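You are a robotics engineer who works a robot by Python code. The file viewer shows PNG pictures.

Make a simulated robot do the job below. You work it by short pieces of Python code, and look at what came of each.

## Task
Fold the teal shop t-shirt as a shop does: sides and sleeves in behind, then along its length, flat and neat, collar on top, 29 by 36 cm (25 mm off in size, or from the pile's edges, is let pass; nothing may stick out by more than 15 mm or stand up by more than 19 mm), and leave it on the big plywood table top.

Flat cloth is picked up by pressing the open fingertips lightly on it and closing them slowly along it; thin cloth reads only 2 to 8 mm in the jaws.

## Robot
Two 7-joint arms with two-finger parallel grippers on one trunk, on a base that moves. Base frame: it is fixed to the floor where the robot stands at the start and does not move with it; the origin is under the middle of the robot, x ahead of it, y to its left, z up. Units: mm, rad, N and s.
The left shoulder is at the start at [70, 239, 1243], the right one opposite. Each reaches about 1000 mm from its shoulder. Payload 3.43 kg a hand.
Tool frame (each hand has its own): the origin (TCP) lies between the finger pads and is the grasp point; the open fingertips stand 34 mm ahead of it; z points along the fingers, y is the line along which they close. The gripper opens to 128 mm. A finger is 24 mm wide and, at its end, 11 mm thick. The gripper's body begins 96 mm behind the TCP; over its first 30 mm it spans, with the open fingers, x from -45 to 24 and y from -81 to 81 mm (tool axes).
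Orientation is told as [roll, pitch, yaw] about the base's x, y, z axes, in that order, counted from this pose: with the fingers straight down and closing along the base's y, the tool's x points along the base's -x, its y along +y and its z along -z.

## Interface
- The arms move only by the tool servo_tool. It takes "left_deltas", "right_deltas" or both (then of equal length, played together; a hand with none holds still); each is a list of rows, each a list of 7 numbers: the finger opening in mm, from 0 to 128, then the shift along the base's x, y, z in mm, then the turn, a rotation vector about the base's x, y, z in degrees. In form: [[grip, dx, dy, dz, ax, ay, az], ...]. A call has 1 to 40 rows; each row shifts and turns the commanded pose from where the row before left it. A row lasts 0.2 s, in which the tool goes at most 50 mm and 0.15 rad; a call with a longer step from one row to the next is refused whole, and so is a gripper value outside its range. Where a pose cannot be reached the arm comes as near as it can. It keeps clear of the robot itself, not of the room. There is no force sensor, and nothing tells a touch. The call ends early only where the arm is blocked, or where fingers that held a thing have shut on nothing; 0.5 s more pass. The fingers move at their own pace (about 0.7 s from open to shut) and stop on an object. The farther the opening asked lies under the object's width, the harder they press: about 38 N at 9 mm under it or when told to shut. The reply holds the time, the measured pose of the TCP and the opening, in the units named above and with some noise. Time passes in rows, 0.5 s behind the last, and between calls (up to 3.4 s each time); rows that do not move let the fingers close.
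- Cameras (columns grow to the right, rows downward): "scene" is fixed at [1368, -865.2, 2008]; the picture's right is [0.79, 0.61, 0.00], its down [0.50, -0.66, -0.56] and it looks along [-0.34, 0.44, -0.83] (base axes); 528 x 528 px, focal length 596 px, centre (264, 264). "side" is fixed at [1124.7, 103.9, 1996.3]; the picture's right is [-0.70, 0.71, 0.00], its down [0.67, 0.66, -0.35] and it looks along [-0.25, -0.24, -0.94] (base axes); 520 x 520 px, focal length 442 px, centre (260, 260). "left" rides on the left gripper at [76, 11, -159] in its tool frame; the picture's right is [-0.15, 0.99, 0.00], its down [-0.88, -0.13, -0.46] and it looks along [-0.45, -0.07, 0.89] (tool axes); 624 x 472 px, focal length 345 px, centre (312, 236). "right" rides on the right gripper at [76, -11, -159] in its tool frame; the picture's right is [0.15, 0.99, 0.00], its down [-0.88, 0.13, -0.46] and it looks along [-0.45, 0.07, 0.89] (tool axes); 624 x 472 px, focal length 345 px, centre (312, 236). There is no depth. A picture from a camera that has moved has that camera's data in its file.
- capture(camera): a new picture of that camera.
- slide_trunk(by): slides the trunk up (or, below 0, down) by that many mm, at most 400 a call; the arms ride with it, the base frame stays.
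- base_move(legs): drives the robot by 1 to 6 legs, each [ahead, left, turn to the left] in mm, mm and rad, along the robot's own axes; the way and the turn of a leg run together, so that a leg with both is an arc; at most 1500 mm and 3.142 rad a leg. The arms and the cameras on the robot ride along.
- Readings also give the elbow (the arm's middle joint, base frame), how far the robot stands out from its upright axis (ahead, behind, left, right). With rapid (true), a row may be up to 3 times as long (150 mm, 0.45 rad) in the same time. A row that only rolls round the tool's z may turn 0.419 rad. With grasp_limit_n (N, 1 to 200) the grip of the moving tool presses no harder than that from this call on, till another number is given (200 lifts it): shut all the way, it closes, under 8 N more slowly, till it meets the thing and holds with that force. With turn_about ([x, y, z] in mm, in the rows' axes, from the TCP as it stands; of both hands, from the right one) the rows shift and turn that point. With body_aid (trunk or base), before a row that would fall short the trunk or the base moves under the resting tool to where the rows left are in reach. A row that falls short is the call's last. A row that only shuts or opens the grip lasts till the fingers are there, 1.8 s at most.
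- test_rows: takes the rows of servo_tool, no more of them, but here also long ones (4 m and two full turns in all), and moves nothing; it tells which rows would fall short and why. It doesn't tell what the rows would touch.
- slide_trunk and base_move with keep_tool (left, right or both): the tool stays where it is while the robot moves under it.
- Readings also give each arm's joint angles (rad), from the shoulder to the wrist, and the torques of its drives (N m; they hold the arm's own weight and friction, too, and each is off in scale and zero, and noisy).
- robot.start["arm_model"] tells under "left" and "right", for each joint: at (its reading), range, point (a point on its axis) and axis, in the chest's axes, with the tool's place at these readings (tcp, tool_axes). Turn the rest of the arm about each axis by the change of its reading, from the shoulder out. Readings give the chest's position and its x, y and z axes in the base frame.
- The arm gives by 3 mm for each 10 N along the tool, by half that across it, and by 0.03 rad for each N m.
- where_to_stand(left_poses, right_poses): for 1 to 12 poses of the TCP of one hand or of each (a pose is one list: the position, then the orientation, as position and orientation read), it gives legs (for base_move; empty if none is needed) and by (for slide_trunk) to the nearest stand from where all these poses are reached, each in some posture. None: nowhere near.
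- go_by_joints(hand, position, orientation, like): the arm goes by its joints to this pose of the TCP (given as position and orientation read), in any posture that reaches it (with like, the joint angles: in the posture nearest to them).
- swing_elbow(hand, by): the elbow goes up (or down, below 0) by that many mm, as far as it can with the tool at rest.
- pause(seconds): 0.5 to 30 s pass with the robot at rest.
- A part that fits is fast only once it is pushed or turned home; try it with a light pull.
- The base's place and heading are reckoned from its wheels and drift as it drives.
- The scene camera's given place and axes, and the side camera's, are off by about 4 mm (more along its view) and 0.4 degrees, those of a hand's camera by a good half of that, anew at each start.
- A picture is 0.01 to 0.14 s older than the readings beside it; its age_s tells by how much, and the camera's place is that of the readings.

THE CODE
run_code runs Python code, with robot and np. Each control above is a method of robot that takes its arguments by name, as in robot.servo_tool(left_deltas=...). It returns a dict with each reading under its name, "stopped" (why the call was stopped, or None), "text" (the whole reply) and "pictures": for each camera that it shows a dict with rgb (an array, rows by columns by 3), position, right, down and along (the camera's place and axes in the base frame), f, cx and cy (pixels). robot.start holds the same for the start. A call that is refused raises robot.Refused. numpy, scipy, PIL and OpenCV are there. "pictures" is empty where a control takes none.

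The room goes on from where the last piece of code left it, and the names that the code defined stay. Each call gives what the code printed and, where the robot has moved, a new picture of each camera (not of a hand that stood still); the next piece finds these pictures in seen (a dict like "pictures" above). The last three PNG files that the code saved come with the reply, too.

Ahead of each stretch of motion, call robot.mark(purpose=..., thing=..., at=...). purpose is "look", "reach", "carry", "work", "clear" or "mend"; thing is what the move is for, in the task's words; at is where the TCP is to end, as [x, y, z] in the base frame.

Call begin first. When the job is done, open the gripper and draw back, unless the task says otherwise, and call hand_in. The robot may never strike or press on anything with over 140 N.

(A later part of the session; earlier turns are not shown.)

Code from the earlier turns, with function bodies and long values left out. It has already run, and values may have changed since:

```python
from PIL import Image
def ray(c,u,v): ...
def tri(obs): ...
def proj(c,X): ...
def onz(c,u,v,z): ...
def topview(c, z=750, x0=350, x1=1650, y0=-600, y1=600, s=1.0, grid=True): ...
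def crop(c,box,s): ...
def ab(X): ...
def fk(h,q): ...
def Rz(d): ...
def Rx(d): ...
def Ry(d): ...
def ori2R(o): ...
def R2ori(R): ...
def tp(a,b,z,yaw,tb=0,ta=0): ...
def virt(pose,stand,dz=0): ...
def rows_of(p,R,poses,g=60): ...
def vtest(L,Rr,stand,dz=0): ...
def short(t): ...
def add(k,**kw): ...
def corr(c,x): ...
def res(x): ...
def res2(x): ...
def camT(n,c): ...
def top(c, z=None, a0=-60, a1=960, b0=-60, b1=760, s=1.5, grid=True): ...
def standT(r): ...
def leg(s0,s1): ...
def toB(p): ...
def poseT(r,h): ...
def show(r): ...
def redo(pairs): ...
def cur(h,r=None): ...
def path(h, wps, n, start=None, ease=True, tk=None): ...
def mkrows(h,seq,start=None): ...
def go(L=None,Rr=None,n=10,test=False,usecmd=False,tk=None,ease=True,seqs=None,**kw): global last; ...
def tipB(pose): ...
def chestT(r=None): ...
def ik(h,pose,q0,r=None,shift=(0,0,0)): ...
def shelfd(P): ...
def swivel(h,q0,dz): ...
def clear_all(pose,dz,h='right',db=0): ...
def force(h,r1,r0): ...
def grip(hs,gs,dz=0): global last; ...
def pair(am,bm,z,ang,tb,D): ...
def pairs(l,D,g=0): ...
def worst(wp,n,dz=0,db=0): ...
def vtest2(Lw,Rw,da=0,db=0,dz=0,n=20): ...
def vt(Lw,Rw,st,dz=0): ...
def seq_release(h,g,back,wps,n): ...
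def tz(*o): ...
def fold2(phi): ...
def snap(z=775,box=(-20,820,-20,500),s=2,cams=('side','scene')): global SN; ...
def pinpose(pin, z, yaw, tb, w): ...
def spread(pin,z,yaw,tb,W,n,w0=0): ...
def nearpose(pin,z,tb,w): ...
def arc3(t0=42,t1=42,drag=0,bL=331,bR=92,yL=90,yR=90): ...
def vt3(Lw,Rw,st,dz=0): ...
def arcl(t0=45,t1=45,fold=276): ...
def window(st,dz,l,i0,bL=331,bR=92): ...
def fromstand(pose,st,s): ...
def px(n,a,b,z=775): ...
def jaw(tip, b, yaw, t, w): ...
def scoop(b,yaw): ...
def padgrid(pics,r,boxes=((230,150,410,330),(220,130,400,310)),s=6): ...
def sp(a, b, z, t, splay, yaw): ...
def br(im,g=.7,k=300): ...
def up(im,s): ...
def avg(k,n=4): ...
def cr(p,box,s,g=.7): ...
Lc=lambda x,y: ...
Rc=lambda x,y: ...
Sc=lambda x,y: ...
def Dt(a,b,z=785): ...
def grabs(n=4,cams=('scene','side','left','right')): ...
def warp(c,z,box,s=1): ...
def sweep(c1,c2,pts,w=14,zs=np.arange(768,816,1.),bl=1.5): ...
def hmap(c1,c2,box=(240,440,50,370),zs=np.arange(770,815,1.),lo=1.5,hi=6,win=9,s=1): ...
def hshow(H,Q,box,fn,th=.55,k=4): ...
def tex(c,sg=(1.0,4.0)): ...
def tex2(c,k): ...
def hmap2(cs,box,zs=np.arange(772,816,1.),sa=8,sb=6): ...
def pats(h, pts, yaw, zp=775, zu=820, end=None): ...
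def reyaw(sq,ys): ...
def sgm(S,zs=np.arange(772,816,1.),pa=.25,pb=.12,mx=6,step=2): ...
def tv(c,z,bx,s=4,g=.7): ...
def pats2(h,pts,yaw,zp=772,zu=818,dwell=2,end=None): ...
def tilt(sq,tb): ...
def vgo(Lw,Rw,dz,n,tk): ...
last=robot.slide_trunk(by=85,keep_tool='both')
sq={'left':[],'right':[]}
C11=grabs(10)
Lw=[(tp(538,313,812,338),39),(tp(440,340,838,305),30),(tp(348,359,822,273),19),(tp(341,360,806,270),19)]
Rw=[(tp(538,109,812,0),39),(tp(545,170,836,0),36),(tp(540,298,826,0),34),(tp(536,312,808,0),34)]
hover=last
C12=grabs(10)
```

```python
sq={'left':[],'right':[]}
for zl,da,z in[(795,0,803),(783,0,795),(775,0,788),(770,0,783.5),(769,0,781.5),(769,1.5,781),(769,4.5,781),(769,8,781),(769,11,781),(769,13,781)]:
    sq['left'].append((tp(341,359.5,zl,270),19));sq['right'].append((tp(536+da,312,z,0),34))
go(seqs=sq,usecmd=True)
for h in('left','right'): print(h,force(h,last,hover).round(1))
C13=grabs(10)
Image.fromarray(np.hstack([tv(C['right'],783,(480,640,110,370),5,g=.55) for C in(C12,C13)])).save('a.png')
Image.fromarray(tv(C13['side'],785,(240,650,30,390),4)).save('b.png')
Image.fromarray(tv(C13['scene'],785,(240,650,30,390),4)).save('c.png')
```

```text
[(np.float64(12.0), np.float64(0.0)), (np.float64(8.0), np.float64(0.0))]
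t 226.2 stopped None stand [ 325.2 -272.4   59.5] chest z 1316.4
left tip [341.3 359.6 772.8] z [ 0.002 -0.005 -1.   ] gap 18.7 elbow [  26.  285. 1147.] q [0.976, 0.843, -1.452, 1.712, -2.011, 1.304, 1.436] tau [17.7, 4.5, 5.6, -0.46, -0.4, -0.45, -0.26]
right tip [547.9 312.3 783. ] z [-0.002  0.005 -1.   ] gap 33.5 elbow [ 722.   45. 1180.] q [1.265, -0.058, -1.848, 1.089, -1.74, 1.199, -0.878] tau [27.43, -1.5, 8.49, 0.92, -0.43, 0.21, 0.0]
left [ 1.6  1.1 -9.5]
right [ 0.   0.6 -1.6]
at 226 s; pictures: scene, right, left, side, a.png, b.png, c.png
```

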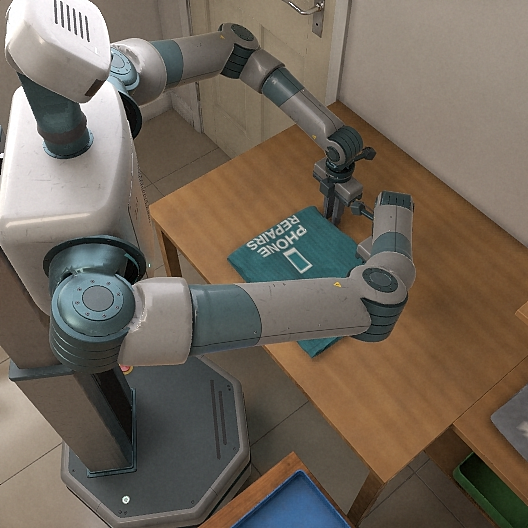

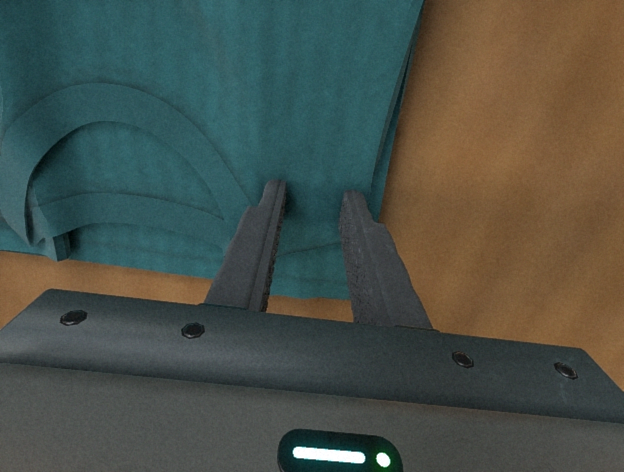

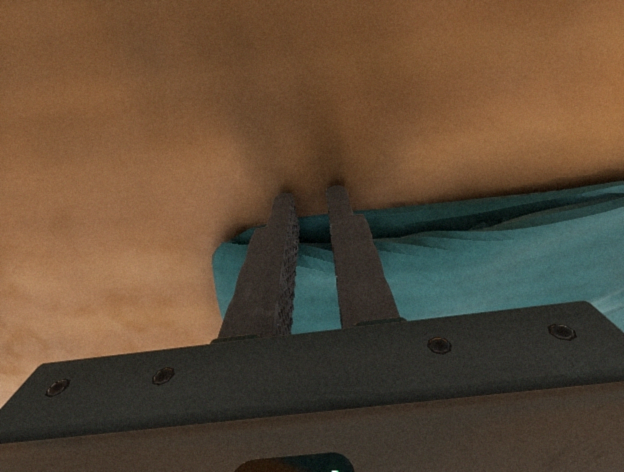

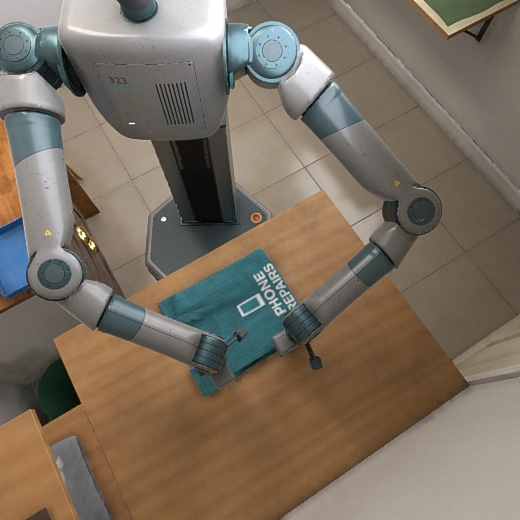

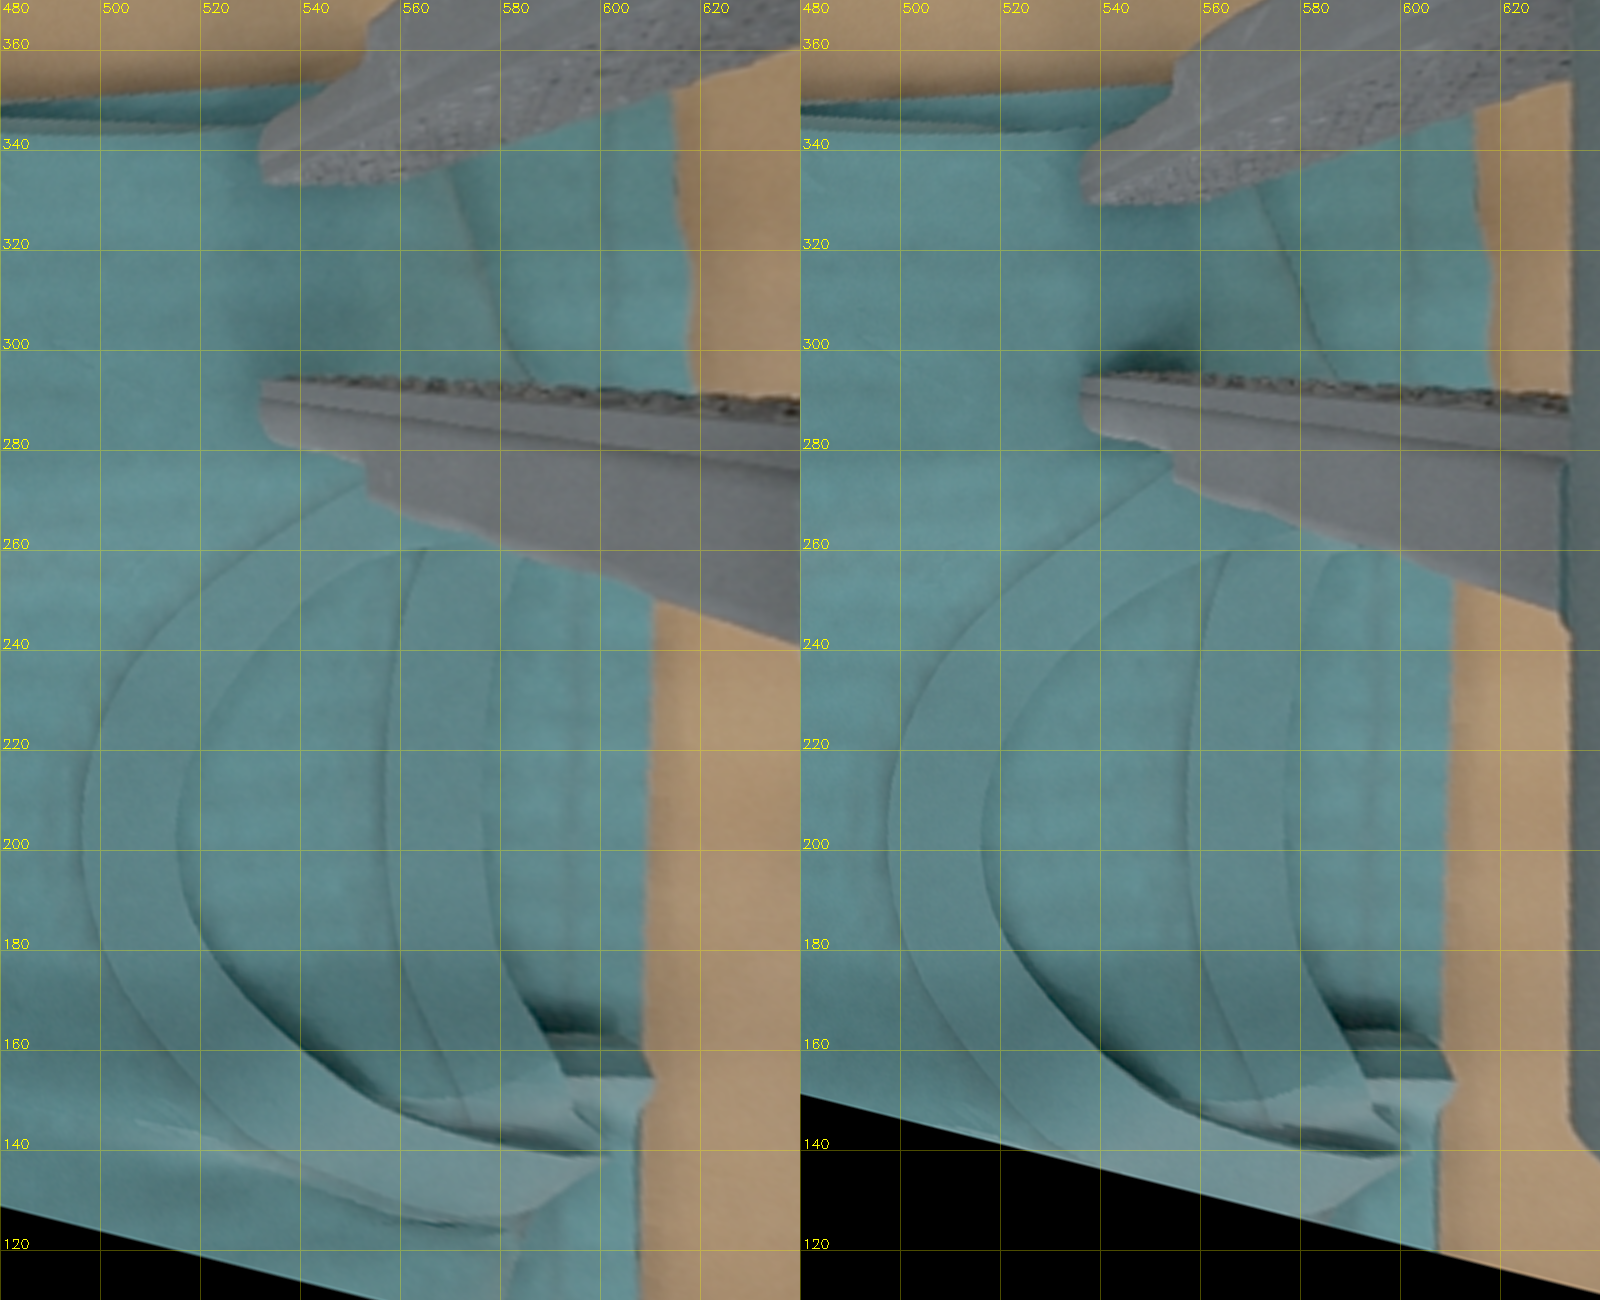

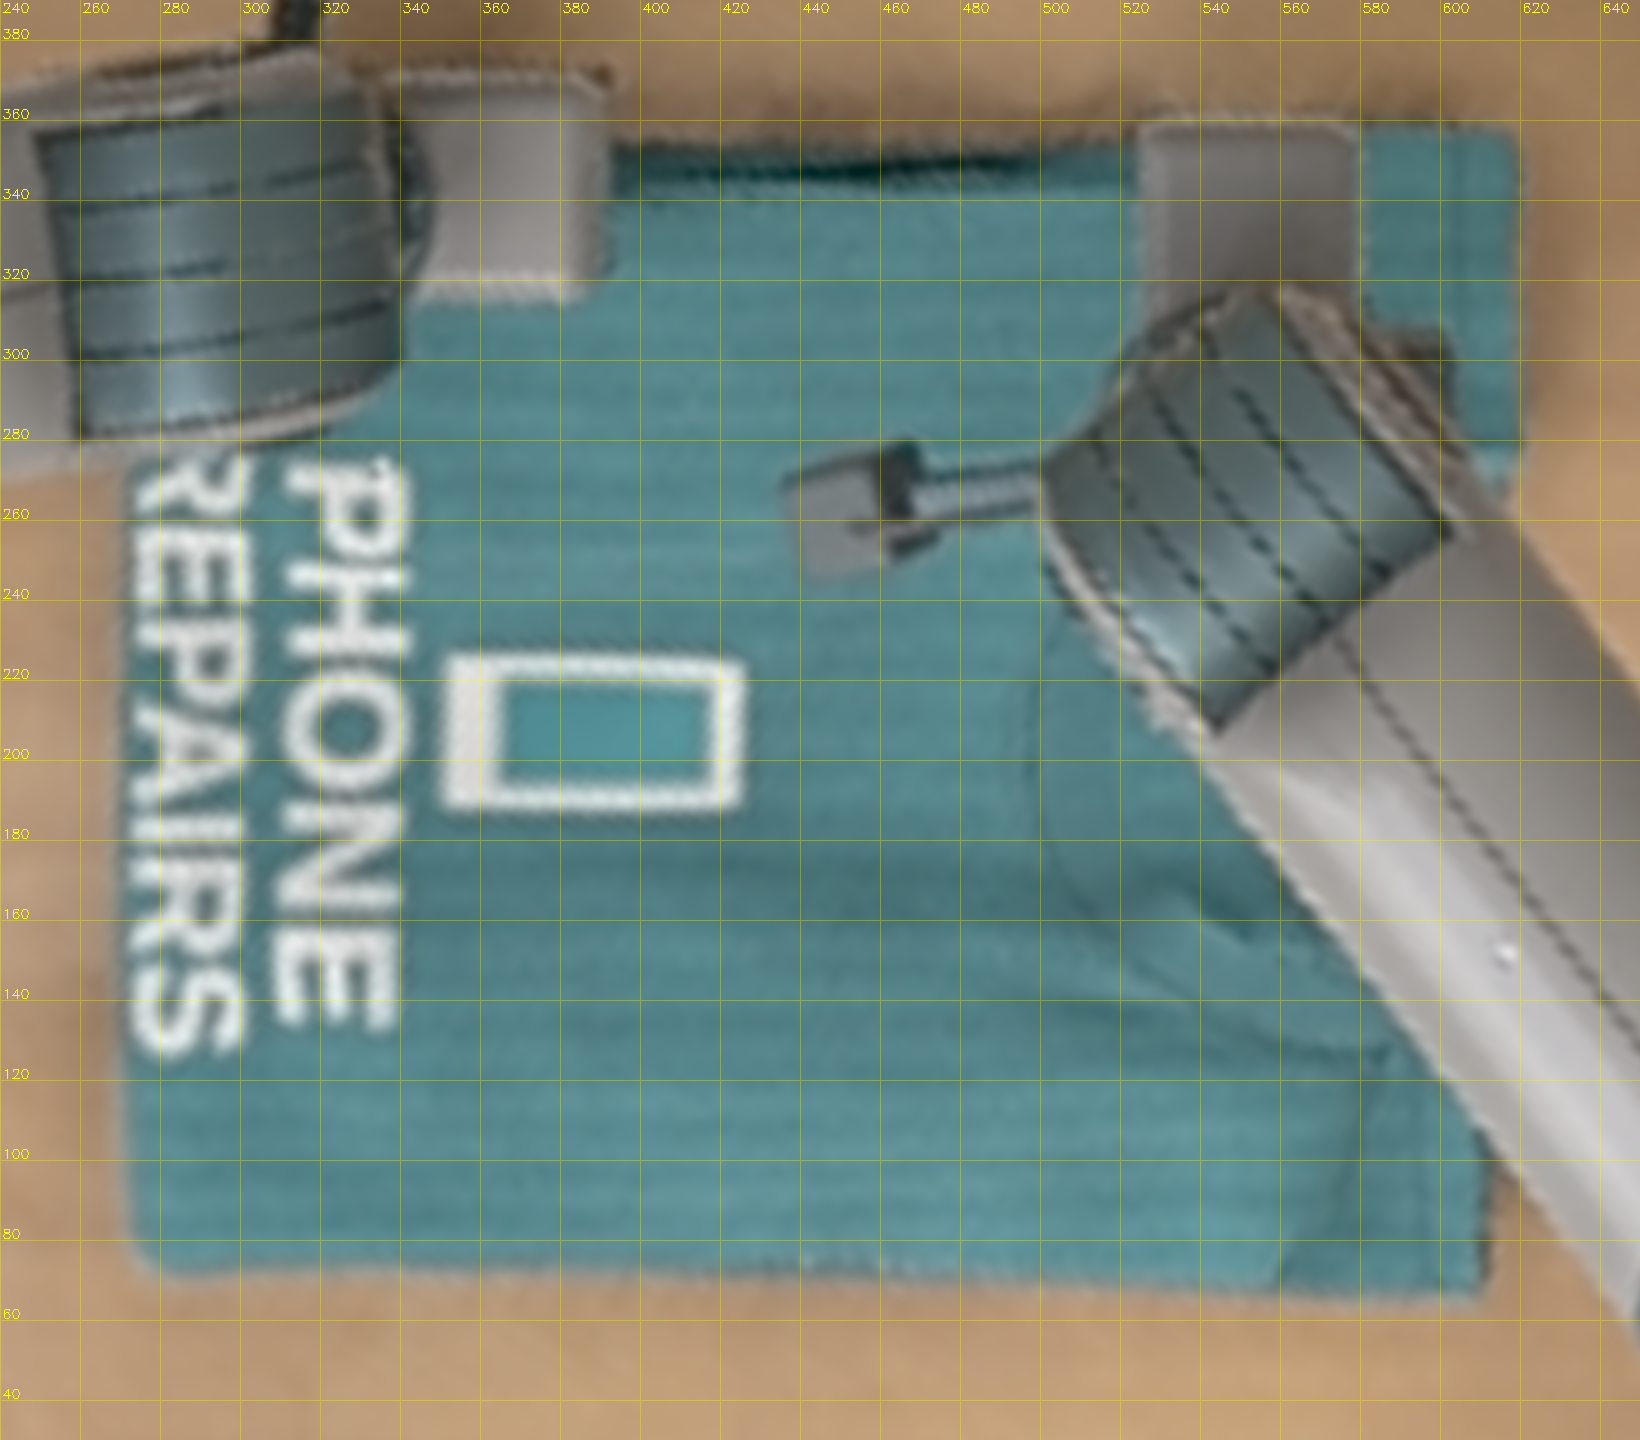

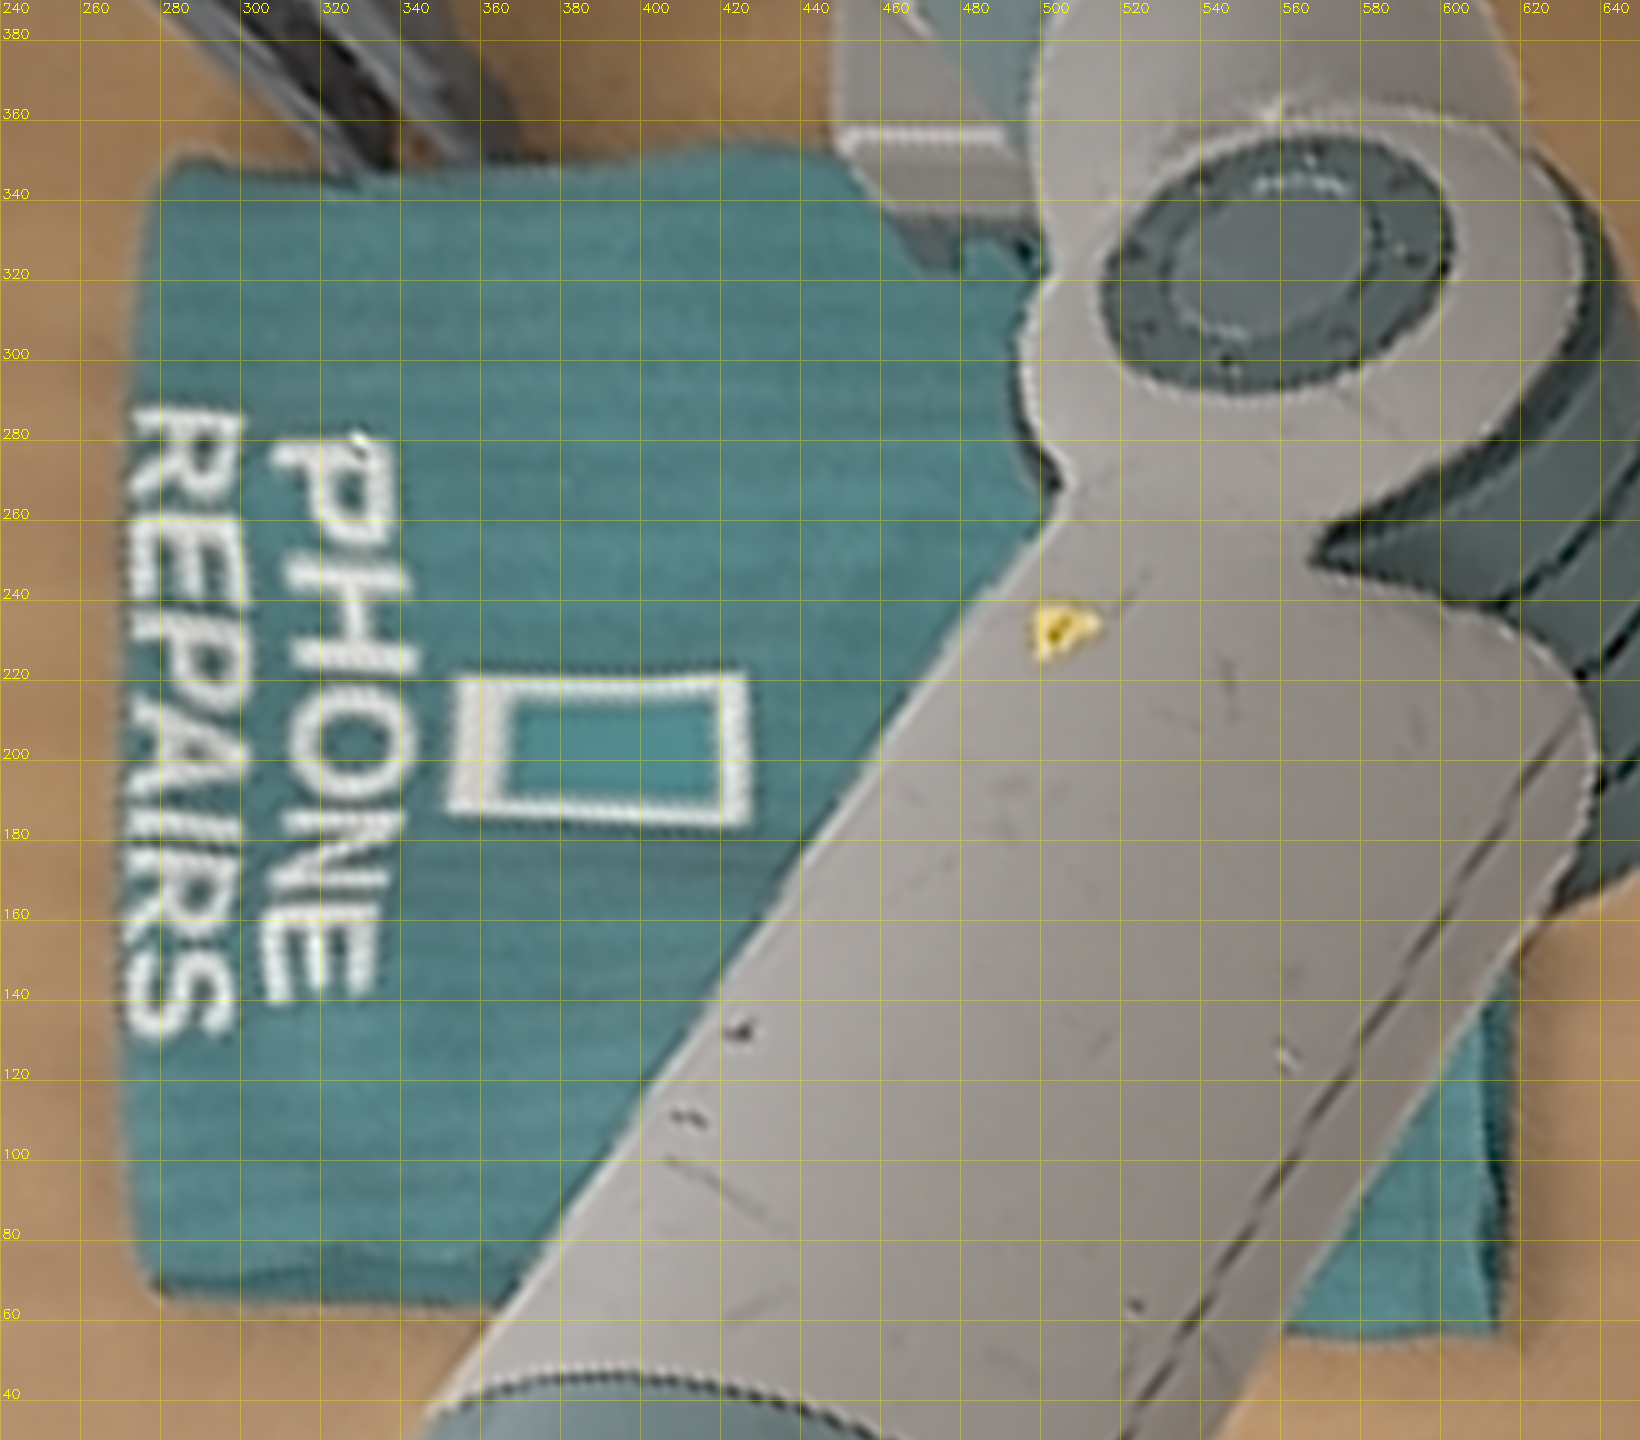

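```python
sq={'left':[],'right':[]}
for zl,da,z in[(768,13,778.5),(767.5,13.5,777.5),(767.5,16,777.5),(767.5,19.5,777.5),(767.5,22.5,777.5),(767.5,24,777.5)]:
    sq['left'].append((tp(341,359.5,zl,270),19));sq['right'].append((tp(536+da,312,z,0),34))
go(seqs=sq,usecmd=True)
for h in('left','right'): print(h,force(h,last,hover).round(1))
C14=grabs(10)
Image.fromarray(np.hstack([tv(C['right'],783,(480,640,110,370),5,g=.55) for C in(C12,C14)])).save('a.png')
Image.fromarray(tv(C14['side'],785,(240,650,30,390),4)).save('b.png')
Image.fromarray(np.vstack([tv(C['left'],785,(250,560,250,390),5) for C in(C13,C14)])).save('c.png')
```

```text
[(np.float64(1.0), np.float64(0.0)), (np.float64(3.5), np.float64(0.0))]
t 227.6 stopped None stand [ 325.2 -272.4   59.5] chest z 1316.4
left tip [341.5 359.6 772.8] z [ 0.002 -0.005 -1.   ] gap 18.7 elbow [  26.  285. 1147.] q [0.976, 0.843, -1.452, 1.712, -2.011, 1.304, 1.435] tau [17.19, 4.15, 5.11, -0.83, -0.41, -0.51, -0.27]
right tip [558.8 312.1 779.7] z [-0.002  0.005 -1.   ] gap 33.5 elbow [ 727.   42. 1179.] q [1.262, -0.042, -1.848, 1.082, -1.738, 1.192, -0.899] tau [27.22, -0.33, 7.15, 0.71, -0.61, 0.3, 0.07]
left [  2.2   1.6 -11.5]
right [ 1.5 -0.2 -2.5]
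at 228 s; pictures: scene, right, side, a.png, b.png, c.png
```

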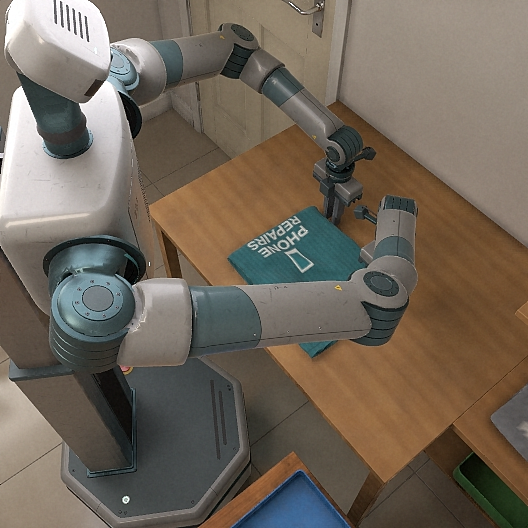

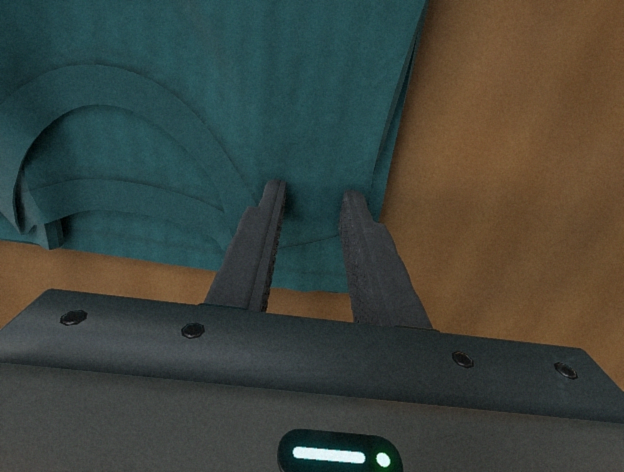

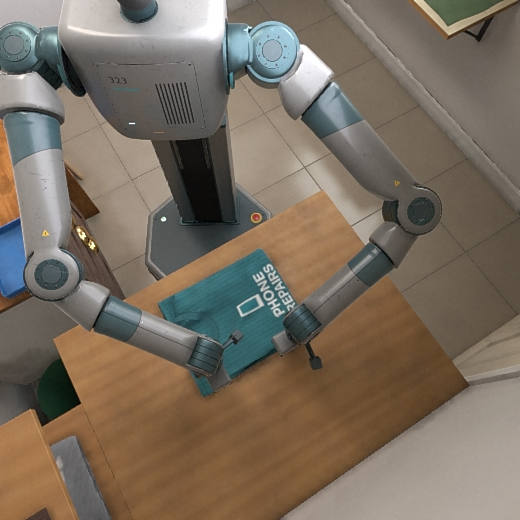

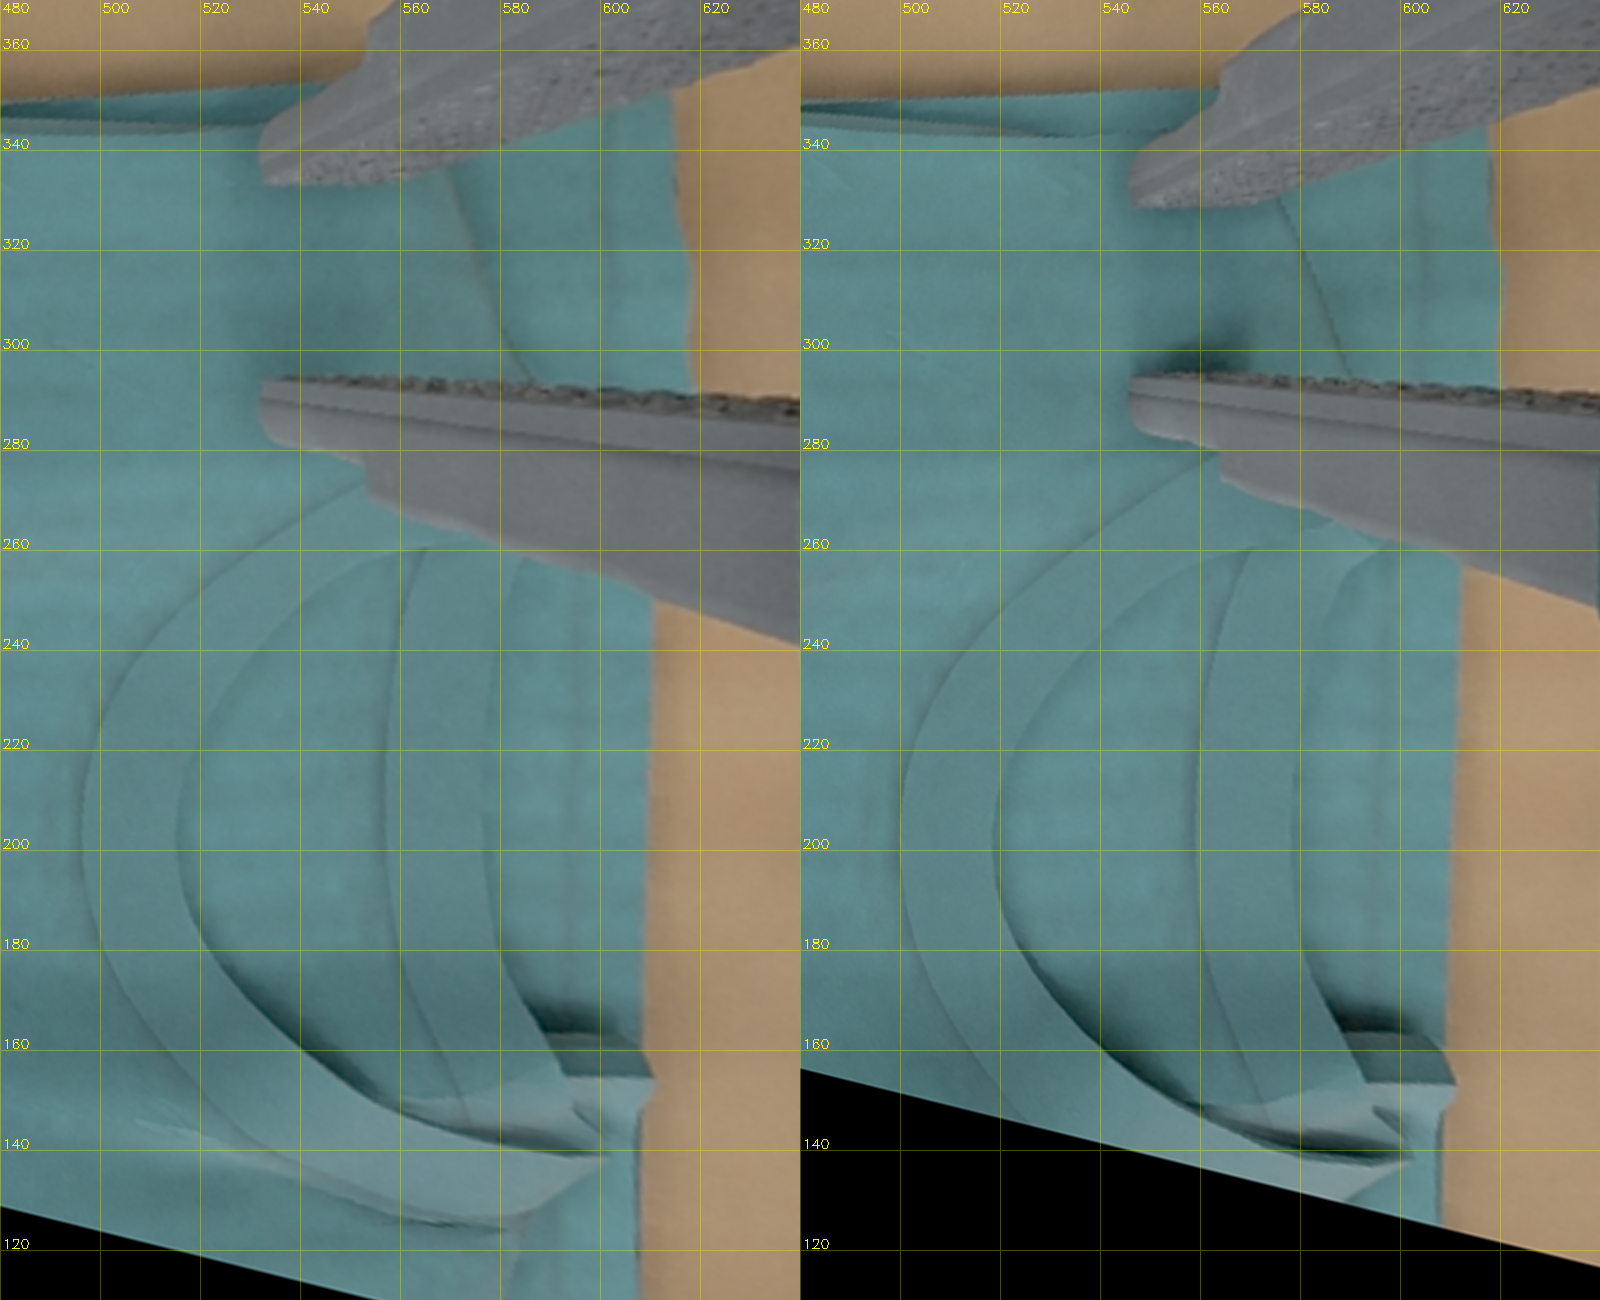

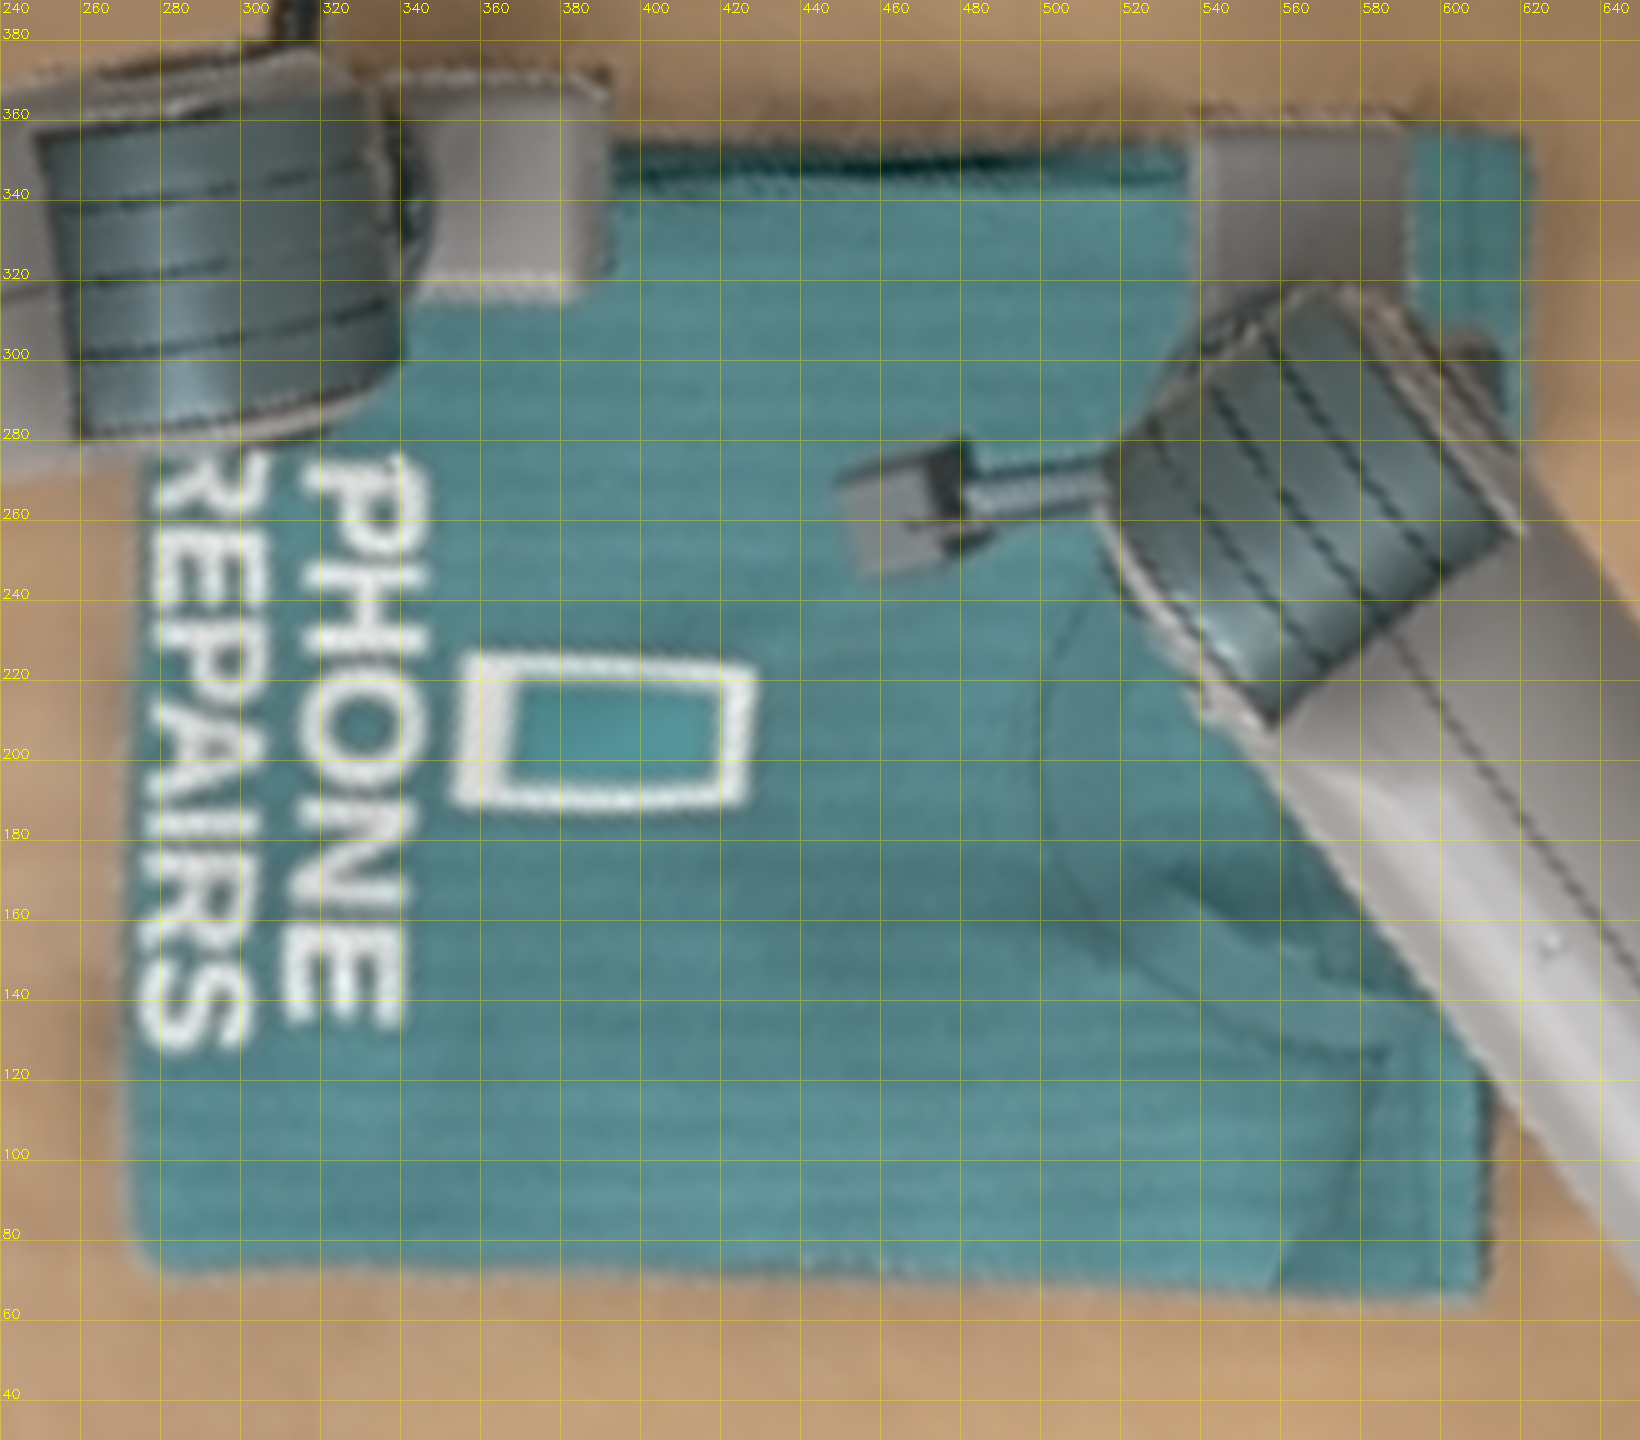

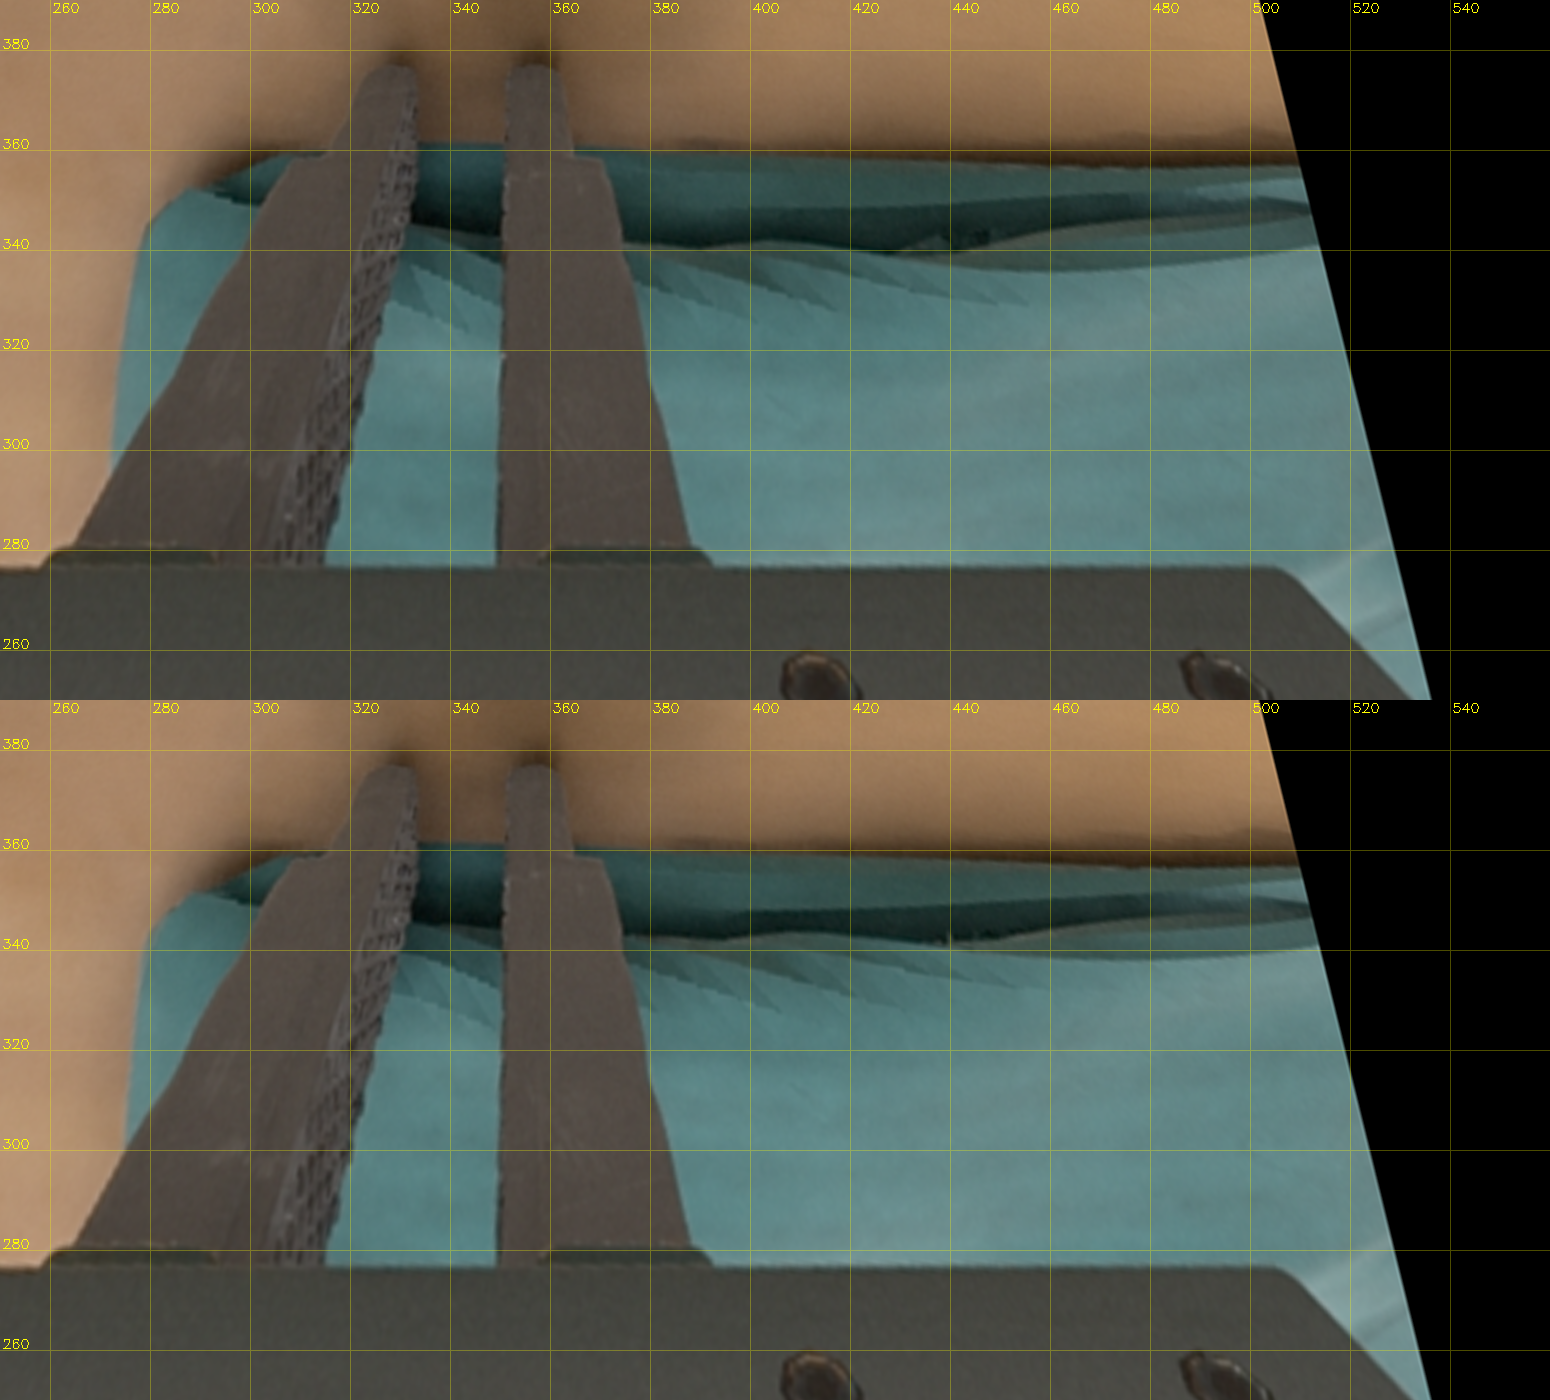

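```python
sq={'left':[],'right':[]}
for zl,da,z in[(766,24,775),(765.5,24.5,774),(765.5,27,774),(765.5,30,774),(765.5,32,774),(765.5,33,774)]:
    sq['left'].append((tp(341,359.5,zl,270),19));sq['right'].append((tp(536+da,312,z,0),34))
go(seqs=sq,usecmd=True)
for h in('left','right'): print(h,force(h,last,hover).round(1))
C15=grabs(10)
Image.fromarray(np.hstack([tv(C['right'],783,(480,640,110,370),5,g=.55) for C in(C12,C15)])).save('a.png')
Image.fromarray(tv(C15['side'],785,(240,650,30,390),4)).save('b.png')
Image.fromarray(np.vstack([tv(C['left'],785,(250,560,250,390),5) for C in(C13,C15)])).save('c.png')
```

```text
[(np.float64(1.5), np.float64(0.0)), (np.float64(3.0), np.float64(0.0))]
t 229.2 stopped None stand [ 325.2 -272.4   59.5] chest z 1316.5
left tip [341.6 359.7 772.6] z [ 0.003 -0.007 -1.   ] gap 18.9 elbow [  26.  285. 1146.] q [0.976, 0.841, -1.45, 1.707, -2.009, 1.304, 1.431] tau [15.35, 5.18, 4.11, -1.99, -0.67, -0.63, -0.29]
right tip [567.  312.1 778. ] z [-0.005  0.007 -1.   ] gap 33.5 elbow [ 731.   40. 1178.] q [1.26, -0.03, -1.847, 1.079, -1.735, 1.185, -0.918] tau [26.01, 1.9, 6.02, 0.33, -0.98, 0.62, 0.12]
left [  1.2   3.  -15.6]
right [ 3.7 -1.5 -4.5]
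at 229 s; pictures: scene, right, side, a.png, b.png, c.png
```

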